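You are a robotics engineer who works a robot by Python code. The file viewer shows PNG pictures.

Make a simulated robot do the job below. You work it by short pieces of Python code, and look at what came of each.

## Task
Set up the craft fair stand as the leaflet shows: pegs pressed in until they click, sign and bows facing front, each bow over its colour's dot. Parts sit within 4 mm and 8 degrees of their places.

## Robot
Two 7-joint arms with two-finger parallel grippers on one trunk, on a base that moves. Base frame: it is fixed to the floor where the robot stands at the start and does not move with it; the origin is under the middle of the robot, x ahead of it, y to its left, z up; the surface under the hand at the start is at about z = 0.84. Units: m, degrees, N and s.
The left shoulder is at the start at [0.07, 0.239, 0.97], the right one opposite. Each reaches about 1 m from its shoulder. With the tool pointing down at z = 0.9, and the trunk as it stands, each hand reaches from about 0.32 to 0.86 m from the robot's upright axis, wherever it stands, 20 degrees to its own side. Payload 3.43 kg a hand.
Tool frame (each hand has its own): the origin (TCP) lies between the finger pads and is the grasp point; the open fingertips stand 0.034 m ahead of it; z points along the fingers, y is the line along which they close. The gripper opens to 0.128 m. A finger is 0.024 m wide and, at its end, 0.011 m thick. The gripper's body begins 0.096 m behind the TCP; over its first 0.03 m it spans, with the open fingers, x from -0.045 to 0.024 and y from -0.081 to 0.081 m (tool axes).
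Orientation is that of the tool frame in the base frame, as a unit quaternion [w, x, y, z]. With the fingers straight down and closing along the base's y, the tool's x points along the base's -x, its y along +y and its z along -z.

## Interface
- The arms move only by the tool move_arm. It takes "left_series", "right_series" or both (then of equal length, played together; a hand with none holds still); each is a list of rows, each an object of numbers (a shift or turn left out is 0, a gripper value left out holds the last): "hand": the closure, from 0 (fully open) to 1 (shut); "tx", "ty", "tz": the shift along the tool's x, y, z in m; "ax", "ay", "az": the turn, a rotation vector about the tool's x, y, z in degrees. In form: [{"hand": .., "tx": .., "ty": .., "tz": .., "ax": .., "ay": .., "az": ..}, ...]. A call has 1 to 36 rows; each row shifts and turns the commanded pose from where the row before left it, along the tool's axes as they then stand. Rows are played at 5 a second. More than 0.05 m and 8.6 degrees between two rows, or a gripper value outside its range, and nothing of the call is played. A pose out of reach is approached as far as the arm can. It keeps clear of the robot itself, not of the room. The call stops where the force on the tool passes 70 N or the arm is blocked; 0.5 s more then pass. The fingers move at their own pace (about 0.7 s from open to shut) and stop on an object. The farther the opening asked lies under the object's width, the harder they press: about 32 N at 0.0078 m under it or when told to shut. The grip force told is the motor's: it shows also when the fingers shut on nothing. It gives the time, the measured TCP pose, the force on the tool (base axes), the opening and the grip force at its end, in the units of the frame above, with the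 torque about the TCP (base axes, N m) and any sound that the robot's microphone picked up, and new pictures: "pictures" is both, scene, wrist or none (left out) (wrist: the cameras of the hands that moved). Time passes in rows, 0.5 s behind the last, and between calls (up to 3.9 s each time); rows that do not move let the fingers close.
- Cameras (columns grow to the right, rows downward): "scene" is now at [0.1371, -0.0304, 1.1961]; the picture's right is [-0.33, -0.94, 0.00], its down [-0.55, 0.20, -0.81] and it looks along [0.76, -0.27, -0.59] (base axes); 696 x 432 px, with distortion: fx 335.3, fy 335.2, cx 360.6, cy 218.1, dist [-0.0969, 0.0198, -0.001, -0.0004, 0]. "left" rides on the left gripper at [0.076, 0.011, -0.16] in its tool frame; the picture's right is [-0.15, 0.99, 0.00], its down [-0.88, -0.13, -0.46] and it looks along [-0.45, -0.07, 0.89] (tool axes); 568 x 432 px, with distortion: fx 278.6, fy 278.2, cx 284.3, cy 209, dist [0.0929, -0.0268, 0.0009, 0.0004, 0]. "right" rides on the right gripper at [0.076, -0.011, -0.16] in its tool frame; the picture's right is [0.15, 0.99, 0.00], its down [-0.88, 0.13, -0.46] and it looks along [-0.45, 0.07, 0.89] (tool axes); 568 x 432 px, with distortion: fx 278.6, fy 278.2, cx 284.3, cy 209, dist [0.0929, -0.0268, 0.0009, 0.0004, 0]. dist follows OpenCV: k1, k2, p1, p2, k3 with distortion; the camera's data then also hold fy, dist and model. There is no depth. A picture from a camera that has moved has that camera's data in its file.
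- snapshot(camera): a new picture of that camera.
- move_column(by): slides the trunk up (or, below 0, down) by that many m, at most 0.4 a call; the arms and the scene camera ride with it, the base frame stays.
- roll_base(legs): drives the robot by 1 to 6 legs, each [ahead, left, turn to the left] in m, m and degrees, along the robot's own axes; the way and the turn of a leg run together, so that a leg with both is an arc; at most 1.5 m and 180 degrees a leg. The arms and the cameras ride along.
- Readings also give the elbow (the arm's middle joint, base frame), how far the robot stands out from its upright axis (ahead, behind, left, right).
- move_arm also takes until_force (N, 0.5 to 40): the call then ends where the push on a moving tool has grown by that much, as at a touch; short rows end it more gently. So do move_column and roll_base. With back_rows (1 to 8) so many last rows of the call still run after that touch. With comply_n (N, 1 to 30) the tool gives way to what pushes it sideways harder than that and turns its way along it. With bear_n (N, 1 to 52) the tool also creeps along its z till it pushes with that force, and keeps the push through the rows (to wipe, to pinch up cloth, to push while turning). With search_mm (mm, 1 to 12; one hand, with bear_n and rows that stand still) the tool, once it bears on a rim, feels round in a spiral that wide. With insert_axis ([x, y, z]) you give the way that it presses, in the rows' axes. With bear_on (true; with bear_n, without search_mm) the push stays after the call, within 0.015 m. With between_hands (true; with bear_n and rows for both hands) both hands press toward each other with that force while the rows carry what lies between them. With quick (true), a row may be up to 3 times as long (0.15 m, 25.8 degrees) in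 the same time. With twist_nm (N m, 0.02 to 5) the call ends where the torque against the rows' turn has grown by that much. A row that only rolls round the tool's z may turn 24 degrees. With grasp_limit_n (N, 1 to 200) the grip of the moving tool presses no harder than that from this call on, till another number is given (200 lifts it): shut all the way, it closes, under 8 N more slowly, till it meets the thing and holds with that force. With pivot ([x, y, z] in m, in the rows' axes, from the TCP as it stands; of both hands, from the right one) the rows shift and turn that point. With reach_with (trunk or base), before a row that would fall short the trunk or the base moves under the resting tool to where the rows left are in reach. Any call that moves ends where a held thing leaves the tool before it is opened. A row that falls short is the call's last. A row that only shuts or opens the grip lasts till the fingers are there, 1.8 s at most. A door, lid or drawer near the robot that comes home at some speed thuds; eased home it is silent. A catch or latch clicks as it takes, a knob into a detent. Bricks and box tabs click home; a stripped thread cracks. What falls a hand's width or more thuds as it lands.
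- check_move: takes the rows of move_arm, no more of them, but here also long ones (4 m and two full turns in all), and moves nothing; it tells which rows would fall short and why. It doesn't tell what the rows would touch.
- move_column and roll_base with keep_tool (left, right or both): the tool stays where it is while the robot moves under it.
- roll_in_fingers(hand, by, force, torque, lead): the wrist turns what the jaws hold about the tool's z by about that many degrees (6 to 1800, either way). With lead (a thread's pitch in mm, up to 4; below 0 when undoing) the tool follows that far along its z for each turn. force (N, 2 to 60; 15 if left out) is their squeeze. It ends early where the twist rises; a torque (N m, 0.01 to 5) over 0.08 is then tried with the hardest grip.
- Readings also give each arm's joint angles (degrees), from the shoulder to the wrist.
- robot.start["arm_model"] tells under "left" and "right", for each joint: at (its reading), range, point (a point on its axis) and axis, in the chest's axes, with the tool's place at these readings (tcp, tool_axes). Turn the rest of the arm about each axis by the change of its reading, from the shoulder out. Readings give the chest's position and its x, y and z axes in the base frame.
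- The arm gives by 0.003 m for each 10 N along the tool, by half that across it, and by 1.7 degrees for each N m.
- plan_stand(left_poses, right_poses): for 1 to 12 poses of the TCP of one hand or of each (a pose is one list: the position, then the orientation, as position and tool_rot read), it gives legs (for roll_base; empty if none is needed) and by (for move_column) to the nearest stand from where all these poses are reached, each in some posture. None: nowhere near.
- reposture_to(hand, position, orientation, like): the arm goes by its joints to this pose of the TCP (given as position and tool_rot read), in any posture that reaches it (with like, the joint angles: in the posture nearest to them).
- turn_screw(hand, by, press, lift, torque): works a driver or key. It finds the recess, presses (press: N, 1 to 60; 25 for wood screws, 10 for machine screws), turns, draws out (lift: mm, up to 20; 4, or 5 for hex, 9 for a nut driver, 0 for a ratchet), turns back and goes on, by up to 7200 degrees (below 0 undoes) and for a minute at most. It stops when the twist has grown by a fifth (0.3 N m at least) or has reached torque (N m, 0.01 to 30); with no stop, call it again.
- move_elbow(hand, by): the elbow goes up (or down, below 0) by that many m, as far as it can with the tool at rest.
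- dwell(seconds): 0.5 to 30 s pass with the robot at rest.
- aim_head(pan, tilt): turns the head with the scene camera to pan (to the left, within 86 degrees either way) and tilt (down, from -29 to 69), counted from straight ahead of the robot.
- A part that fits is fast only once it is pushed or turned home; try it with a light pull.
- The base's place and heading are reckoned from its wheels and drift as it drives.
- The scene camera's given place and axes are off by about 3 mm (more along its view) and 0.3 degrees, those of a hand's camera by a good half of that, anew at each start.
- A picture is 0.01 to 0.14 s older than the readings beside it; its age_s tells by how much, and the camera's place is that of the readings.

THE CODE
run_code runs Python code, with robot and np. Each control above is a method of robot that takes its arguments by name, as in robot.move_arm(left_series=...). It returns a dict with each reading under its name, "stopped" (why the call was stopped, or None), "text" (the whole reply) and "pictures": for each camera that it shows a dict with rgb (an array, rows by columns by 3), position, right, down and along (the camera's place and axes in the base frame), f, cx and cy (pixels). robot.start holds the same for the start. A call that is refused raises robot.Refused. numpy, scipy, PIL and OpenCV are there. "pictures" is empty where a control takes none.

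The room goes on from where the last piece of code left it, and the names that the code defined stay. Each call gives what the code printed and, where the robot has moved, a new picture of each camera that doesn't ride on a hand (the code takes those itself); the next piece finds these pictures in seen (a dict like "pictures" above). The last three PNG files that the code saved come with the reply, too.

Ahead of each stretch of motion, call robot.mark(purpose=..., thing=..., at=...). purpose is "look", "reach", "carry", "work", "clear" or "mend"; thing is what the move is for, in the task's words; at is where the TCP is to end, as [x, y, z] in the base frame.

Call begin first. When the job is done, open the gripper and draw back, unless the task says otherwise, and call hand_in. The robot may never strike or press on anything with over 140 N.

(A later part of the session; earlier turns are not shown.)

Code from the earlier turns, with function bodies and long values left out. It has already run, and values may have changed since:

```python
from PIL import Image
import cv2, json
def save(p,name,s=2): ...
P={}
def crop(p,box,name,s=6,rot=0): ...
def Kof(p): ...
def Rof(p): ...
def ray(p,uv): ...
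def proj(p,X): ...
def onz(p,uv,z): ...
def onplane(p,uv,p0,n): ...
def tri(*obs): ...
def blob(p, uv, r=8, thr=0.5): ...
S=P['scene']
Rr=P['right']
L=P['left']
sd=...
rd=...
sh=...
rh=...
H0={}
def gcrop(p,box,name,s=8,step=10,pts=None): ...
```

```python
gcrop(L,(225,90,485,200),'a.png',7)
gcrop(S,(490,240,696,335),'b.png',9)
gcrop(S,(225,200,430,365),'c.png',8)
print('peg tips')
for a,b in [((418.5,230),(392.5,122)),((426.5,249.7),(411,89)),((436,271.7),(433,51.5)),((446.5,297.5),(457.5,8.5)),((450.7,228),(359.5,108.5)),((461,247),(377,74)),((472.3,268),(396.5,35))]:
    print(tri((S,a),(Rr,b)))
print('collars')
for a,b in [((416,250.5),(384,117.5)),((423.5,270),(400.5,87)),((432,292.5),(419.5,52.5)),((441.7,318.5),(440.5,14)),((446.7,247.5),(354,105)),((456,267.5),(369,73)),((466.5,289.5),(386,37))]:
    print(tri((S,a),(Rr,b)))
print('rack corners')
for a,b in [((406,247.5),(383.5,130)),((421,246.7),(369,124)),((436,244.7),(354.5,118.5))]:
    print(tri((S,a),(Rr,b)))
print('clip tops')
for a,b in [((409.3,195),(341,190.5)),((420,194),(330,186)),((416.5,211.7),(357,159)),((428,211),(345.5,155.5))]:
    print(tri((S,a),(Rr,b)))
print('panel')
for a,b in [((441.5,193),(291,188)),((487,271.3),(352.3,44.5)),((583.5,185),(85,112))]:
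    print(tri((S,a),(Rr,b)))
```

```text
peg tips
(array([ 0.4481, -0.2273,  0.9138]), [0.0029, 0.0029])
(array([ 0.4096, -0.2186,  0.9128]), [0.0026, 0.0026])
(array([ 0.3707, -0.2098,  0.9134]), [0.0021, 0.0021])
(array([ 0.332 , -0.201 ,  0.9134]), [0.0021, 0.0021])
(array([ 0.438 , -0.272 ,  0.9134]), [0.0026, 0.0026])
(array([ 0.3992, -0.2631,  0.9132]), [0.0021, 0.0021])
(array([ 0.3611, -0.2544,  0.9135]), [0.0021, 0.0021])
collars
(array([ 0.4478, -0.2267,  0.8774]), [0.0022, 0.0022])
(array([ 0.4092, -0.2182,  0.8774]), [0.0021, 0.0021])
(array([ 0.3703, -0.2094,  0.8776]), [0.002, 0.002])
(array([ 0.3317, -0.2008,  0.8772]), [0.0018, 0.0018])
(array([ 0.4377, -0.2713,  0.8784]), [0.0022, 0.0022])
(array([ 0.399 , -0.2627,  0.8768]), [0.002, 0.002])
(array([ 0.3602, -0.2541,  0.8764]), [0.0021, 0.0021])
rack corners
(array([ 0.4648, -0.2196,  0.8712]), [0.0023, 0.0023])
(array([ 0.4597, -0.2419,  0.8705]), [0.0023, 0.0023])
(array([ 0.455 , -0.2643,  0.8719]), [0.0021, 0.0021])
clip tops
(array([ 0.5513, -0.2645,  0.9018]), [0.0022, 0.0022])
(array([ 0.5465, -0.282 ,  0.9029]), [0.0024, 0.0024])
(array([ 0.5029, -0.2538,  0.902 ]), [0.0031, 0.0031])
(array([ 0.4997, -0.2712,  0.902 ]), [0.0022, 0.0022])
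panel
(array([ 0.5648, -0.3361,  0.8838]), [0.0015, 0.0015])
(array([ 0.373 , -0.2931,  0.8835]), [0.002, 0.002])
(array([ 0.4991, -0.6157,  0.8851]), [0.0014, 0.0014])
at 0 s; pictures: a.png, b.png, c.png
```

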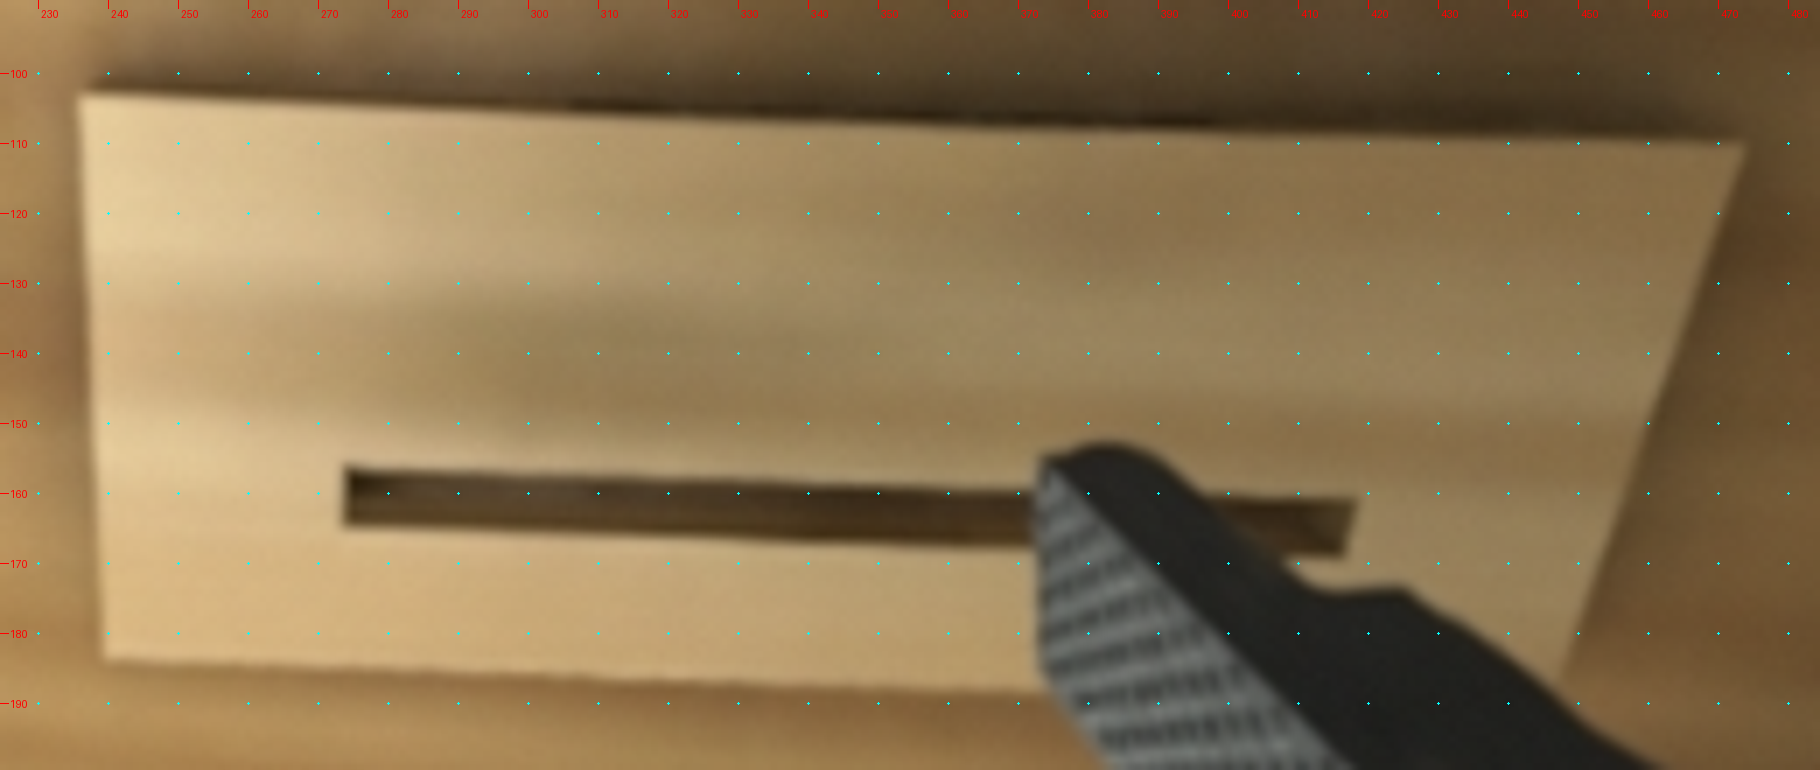

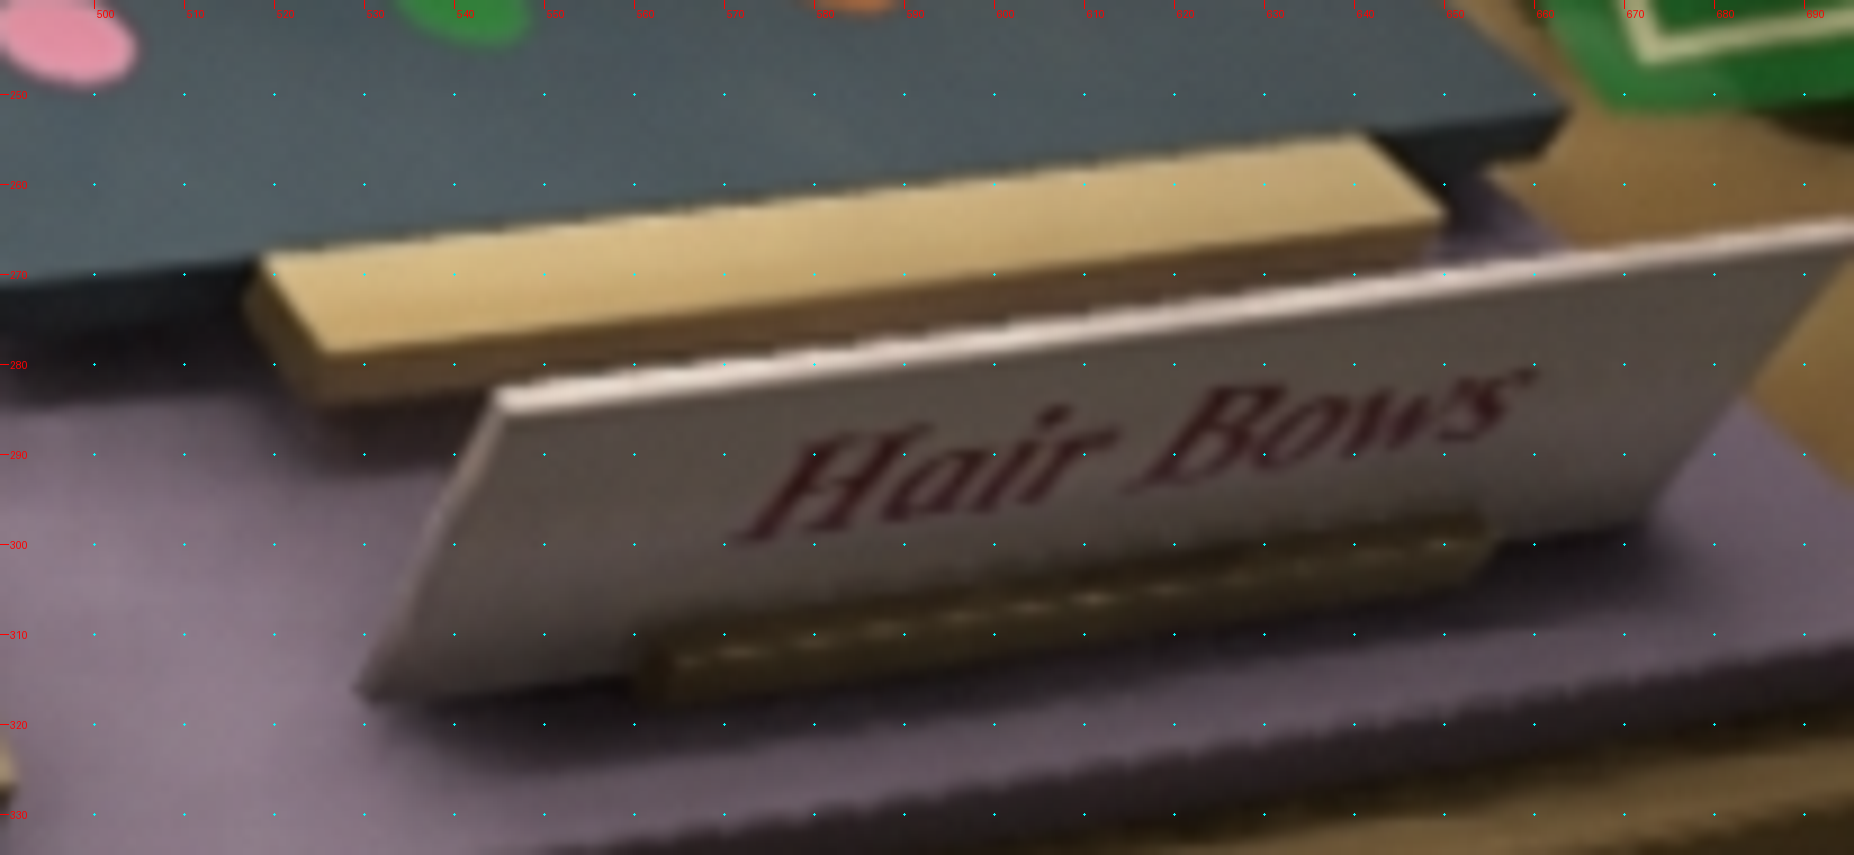

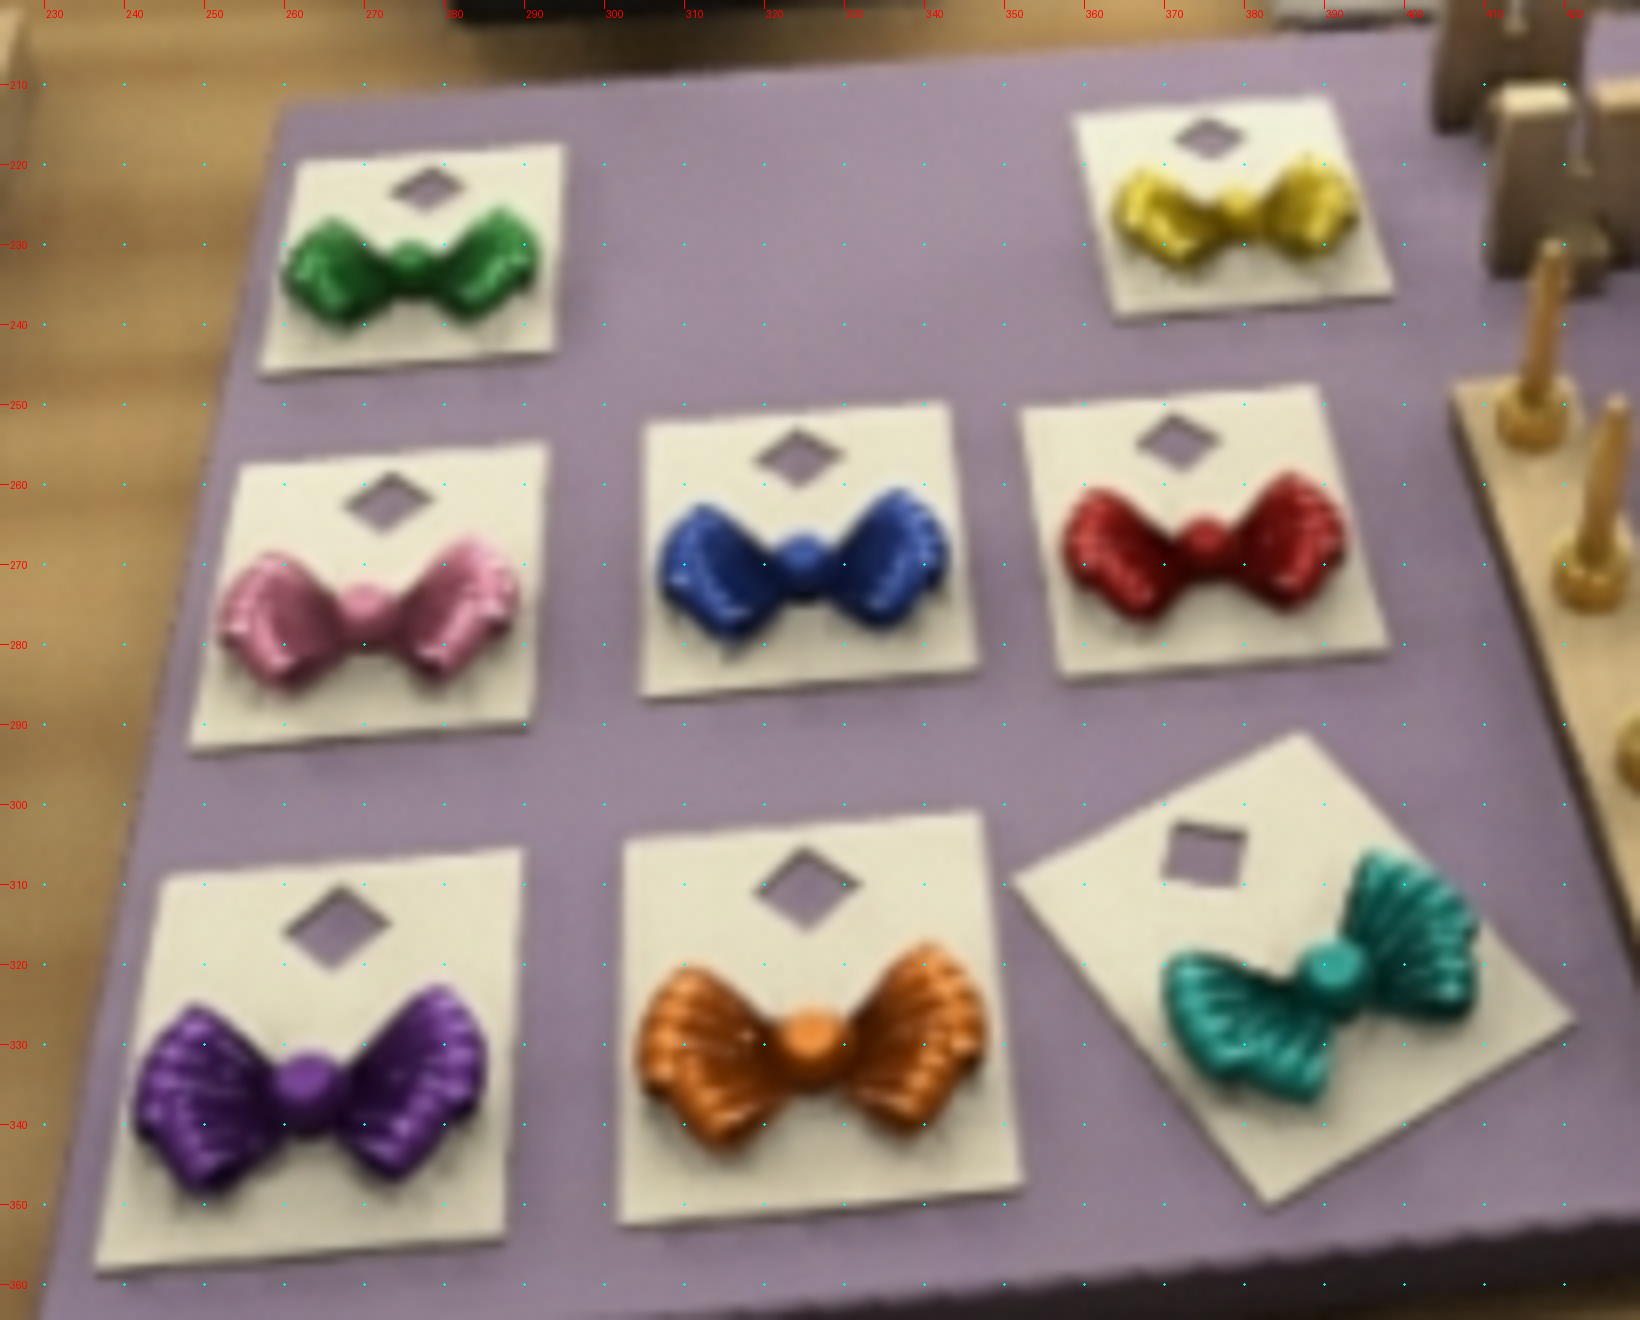

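```python
print('base')
for a,b in [((216.3,237.7),(235.7,103)),((28.7,254.3),(474,110)),((227.3,200.3),(239.3,183.8)),((194.7,216.3),(273.5,156)),((196.3,212.2),(273.5,165)),((80,226.7),(418.7,160.7)),((82.7,222),(416.7,169.3))]:
    print(tri((S,a),(L,b)))
for z in [0.84,0.845]: print(onz(S,(219.3,247.7),z),onz(S,(35,264.3),z))
print('cards')
for a,b in [((352,250.5),(424.3,155.5)),((389,247.5),(391.3,142)),((398,280.7),(418.7,95)),((356.7,284.3),(454.3,110)),((387,291),(438.3,87.5)),((421.3,326.7),(448.7,25.5)),((371.7,254.7),(412.7,141))]:
    print(tri((S,a),(Rr,b)))
print('tab')
for a in [(518.5,268),(525.7,278.7),(650.3,263.3),(640.7,254.3),(664,251.7),(487,271.3)]: print(onz(S,a,0.885))
print('sign')
for z in [0.86,0.865,0.87]: print(onz(S,(530.5,317.5),z),onz(S,(672,297.5),z))
print('mat',[onz(S,a,0.86) for a in [(259.7,212.5),(230,370)]])
print('leaflet',onz(S,(384.5,202.5),0.845), onz(Rr,(332.5,215),0.845),onz(Rr,(73,128),0.845))
print(tri((S,(384.5,202.5)),(Rr,(332.5,215))))
```

```text
base
(array([0.5918, 0.0488, 0.8666]), [0.0007, 0.0007])
(array([0.6474, 0.3415, 0.8662]), [0.0009, 0.0009])
(array([0.6987, 0.0289, 0.8673]), [0.0009, 0.0009])
(array([0.6653, 0.0848, 0.8671]), [0.001, 0.001])
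(array([0.6781, 0.0827, 0.8669]), [0.0011, 0.0011])
(array([0.7034, 0.2812, 0.8657]), [0.001, 0.001])
(array([0.7149, 0.279 , 0.8673]), [0.0012, 0.0012])
[0.5991 0.0512 0.84  ] [0.6551 0.3499 0.84  ]
[0.5926 0.0501 0.845 ] [0.6478 0.3445 0.845 ]
cards
(array([ 0.4941, -0.1454,  0.8627]), [0.0024, 0.0024])
(array([ 0.4811, -0.2   ,  0.8634]), [0.0025, 0.0025])
(array([ 0.4159, -0.1849,  0.8621]), [0.0022, 0.0022])
(array([ 0.4282, -0.1302,  0.8621]), [0.0024, 0.0024])
(array([ 0.4039, -0.1635,  0.8624]), [0.002, 0.002])
(array([ 0.3386, -0.1799,  0.8624]), [0.002, 0.002])
(array([ 0.4758, -0.1699,  0.8626]), [0.0024, 0.0024])
tab
[ 0.3635 -0.3349  0.885 ]
[ 0.3441 -0.3304  0.885 ]
[ 0.3008 -0.5243  0.885 ]
[ 0.3194 -0.529   0.885 ]
[ 0.3097 -0.5707  0.885 ]
[ 0.3735 -0.2906  0.885 ]
sign
[ 0.305  -0.3139  0.86  ] [ 0.2554 -0.5261  0.86  ]
[ 0.3025 -0.3097  0.865 ] [ 0.2536 -0.5187  0.865 ]
[ 0.3    -0.3055  0.87  ] [ 0.2518 -0.5114  0.87  ]
mat [array([ 0.649 , -0.0233,  0.86  ]), array([0.3586, 0.0397, 0.86  ])]
leaflet [ 0.626  -0.2522  0.845 ] [ 0.6197 -0.2536  0.845 ] [ 0.5337 -0.6621  0.845 ]
(array([ 0.6211, -0.2521,  0.8462]), [0.0024, 0.0024])
at 0 s; pictures: none, as the robot has not moved
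```

```python
robot.mark(purpose='look',thing='panel',at=[0.4785,-0.3627,1.1183])
r=robot.aim_head(pan=-58,tilt=30)
S2=r['pictures']['scene']; print(r['text'])
print({k:v for k,v in S2.items() if k!='rgb'})
save(S2,'a.png',3)
```

```text
time: 1.4
left_position: [0.6339, 0.1038, 1.0854]
left_tool_rot: [-0.001, 0.0, 1.0, 0.0]
left_contact_force: [0.2, 0.5, -0.1]
left_moment: [-0.02, -0.03, -0.01]
left_width: 0.1279
left_finger_force: 0.0
left_joint angles: [117.8, 17.4, -81.1, 67.0, -70.6, 115.3, -123.9]
left_elbow: [0.4384, 0.3359, 1.1694]
right_position: [0.4784, -0.3629, 1.118]
right_tool_rot: [-0.001, 0.001, 1.0, 0.001]
right_contact_force: [-0.9, 0.6, -0.6]
right_moment: [0.02, -0.01, -0.01]
right_width: 0.1282
right_finger_force: 0.1
right_joint angles: [-15.9, 136.9, 40.6, 94.5, -43.4, 99.3, -147.7]
right_elbow: [0.1844, -0.5171, 1.2779]
trunk travel left (down, up): [-0.45, 0.49]
robot x, y, heading: [0.0, -0.0022, -0.1]
stands out: [0.692, 0.299, 0.416, 0.606]
chest position: [0.0032, -0.0002, 0.9696]
chest axes: [[1.0, 0.0, -0.0037], [0.0, 1.0, 0.001], [0.0037, -0.001, 1.0]]
head pan, tilt: [-58.1, 30.0]
{'position': array([ 0.1023, -0.078 ,  1.2051]), 'right': array([-0.8487, -0.5288,  0.0026]), 'down': array([-0.2673,  0.4247, -0.865 ]), 'along': array([ 0.4563, -0.7348, -0.5018]), 'f': 335.3, 'cx': 360.6, 'cy': 218.1, 'fy': 335.2, 'dist': array([-0.0969,  0.0198, -0.001 , -0.0004,  0.    ]), 'model': 'radial', 'age_s': 0.024}
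at 1 s; pictures: scene
```

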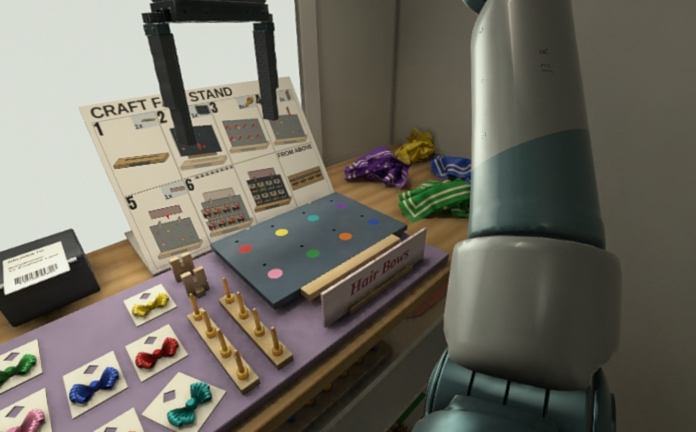

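```python
gcrop(S2,(290,110,490,335),'a.png',7)
gcrop(S2,(70,65,345,285),'b.png',7,step=1000)
for nm,a in [('green L',(399,200)),('green near',(412,222)),('green near2',(470,218)),('green far',(425,190)),('purple near',(400,186)),('purple left',(346,178)),('blue',(440,177)),('table back-corner',(385,147)),('table wall',(470,158)),('mat corner',(448,262))]:
    print(nm,onz(S2,a,0.848))
```

```text
green L [ 0.3955 -0.7207  0.848 ]
green near [ 0.3276 -0.6443  0.848 ]
green near2 [ 0.2281 -0.7264  0.848 ]
green far [ 0.3649 -0.8051  0.848 ]
purple near [ 0.4283 -0.7929  0.848 ]
purple left [ 0.5733 -0.7617  0.848 ]
blue [ 0.362  -0.9048  0.848 ]
table back-corner [ 0.61   -1.0502  0.848 ]
table wall [ 0.3351 -1.1027  0.848 ]
mat corner [ 0.217  -0.5525  0.848 ]
at 1 s; pictures: a.png, b.png
```

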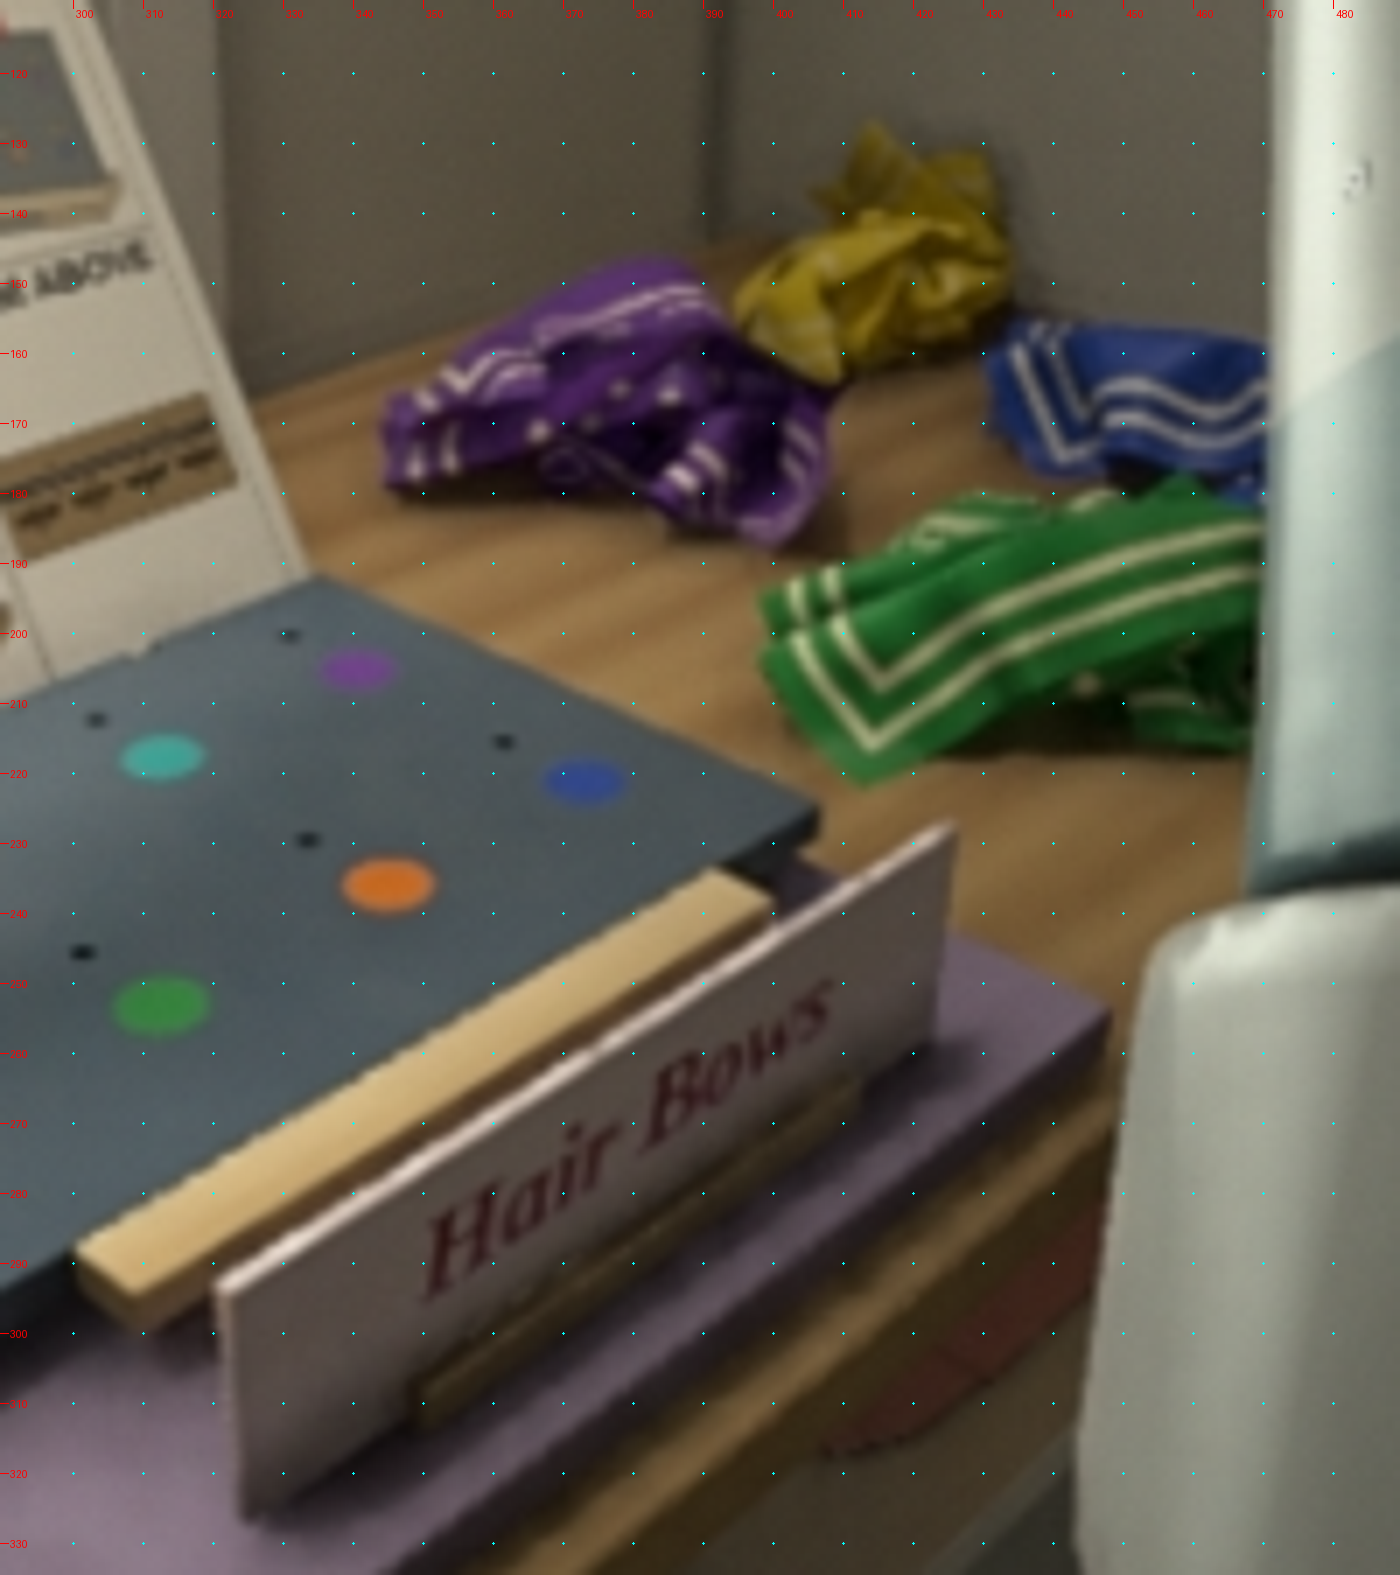

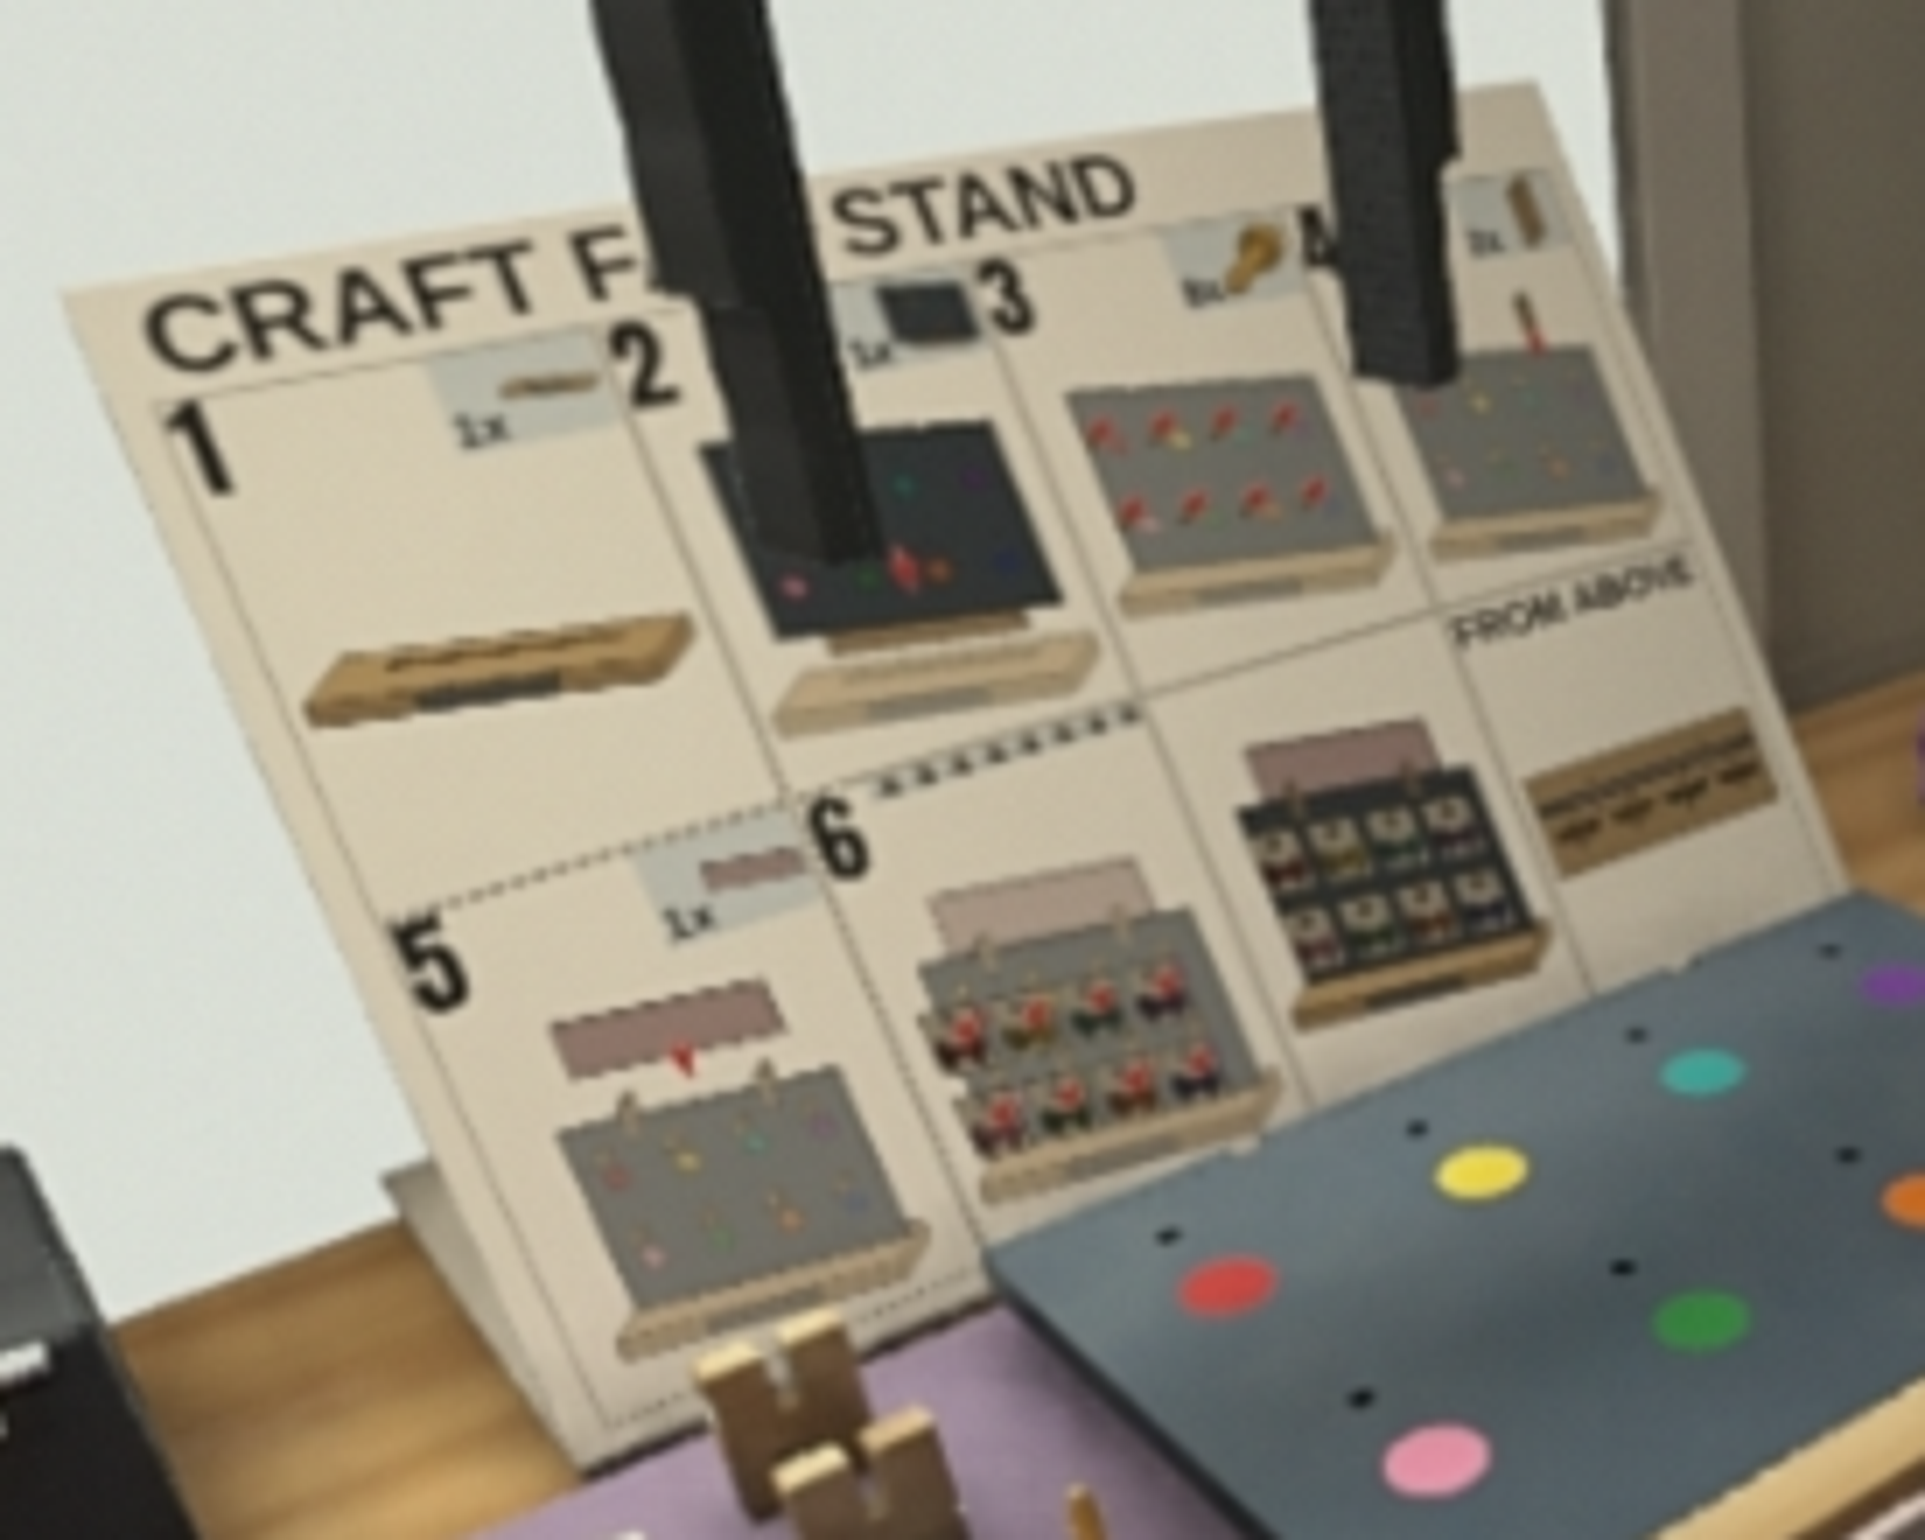

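```python
u0=np.array([np.cos(np.radians(-12.8)),np.sin(np.radians(-12.8)),0]); v0=np.array([-u0[1],u0[0],0])
def uv_(X): return np.round([X@u0,X@v0,X[2]],4)
for nm,p,a,z in [('mat corner',S2,(448.3,254.3),0.861),('mat edge',S2,(426,243),0.861),('mat edge',S2,(404,232),0.861),('mat edge S',S,(683,283.7),0.861),('mat edge S',S,(655,259),0.861),
   ('panel corner',S2,(406.7,224.5),0.885),('panel corner far',S2,(335,191.7),0.885),('panel corner bottom',S2,(406.3,229),0.875),('panel S',S,(664,251.7),0.885),('panel S b',S,(660.5,257.3),0.875),('panel S left',S,(487,271.3),0.885),('panel S left b',S,(485.7,277.3),0.875),('tab',S,(525.7,278.7),0.885),('tab b',S,(524.3,285),0.875),
   ('green',S2,(399,204),0.85),('green',S2,(413,222),0.85),('green',S2,(399,195),0.86),('purple',S2,(400,187),0.85),('purple',S2,(346,179),0.85)]:
    print(nm,uv_(onz(p,a,z)))
robot.mark(purpose='look',thing='base',at=[0.6339,0.1041,1.085])
r=robot.aim_head(pan=20,tilt=28)
S3=r['pictures']['scene']
save(S3,'a.png',3)
```

```text
mat corner [ 0.3377 -0.494   0.861 ]
mat edge [ 0.3859 -0.4954  0.861 ]
mat edge [ 0.4377 -0.4965  0.861 ]
mat edge S [ 0.3847 -0.4951  0.861 ]
mat edge S [ 0.4377 -0.495   0.861 ]
panel corner [ 0.4279 -0.4894  0.885 ]
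panel corner far [ 0.6262 -0.4885  0.885 ]
panel corner bottom [ 0.4281 -0.4897  0.875 ]
panel S [ 0.4284 -0.4879  0.885 ]
panel S b [ 0.4273 -0.4866  0.875 ]
panel S left [ 0.4286 -0.2007  0.885 ]
panel S left b [ 0.4274 -0.2007  0.875 ]
tab [ 0.4087 -0.246   0.885 ]
tab b [ 0.407  -0.2463  0.875 ]
green [ 0.5303 -0.5964  0.85  ]
green [ 0.4588 -0.5543  0.85  ]
green [ 0.5472 -0.6163  0.86  ]
purple [ 0.5868 -0.6701  0.85  ]
purple [ 0.7195 -0.6081  0.85  ]
at 3 s; pictures: scene
```

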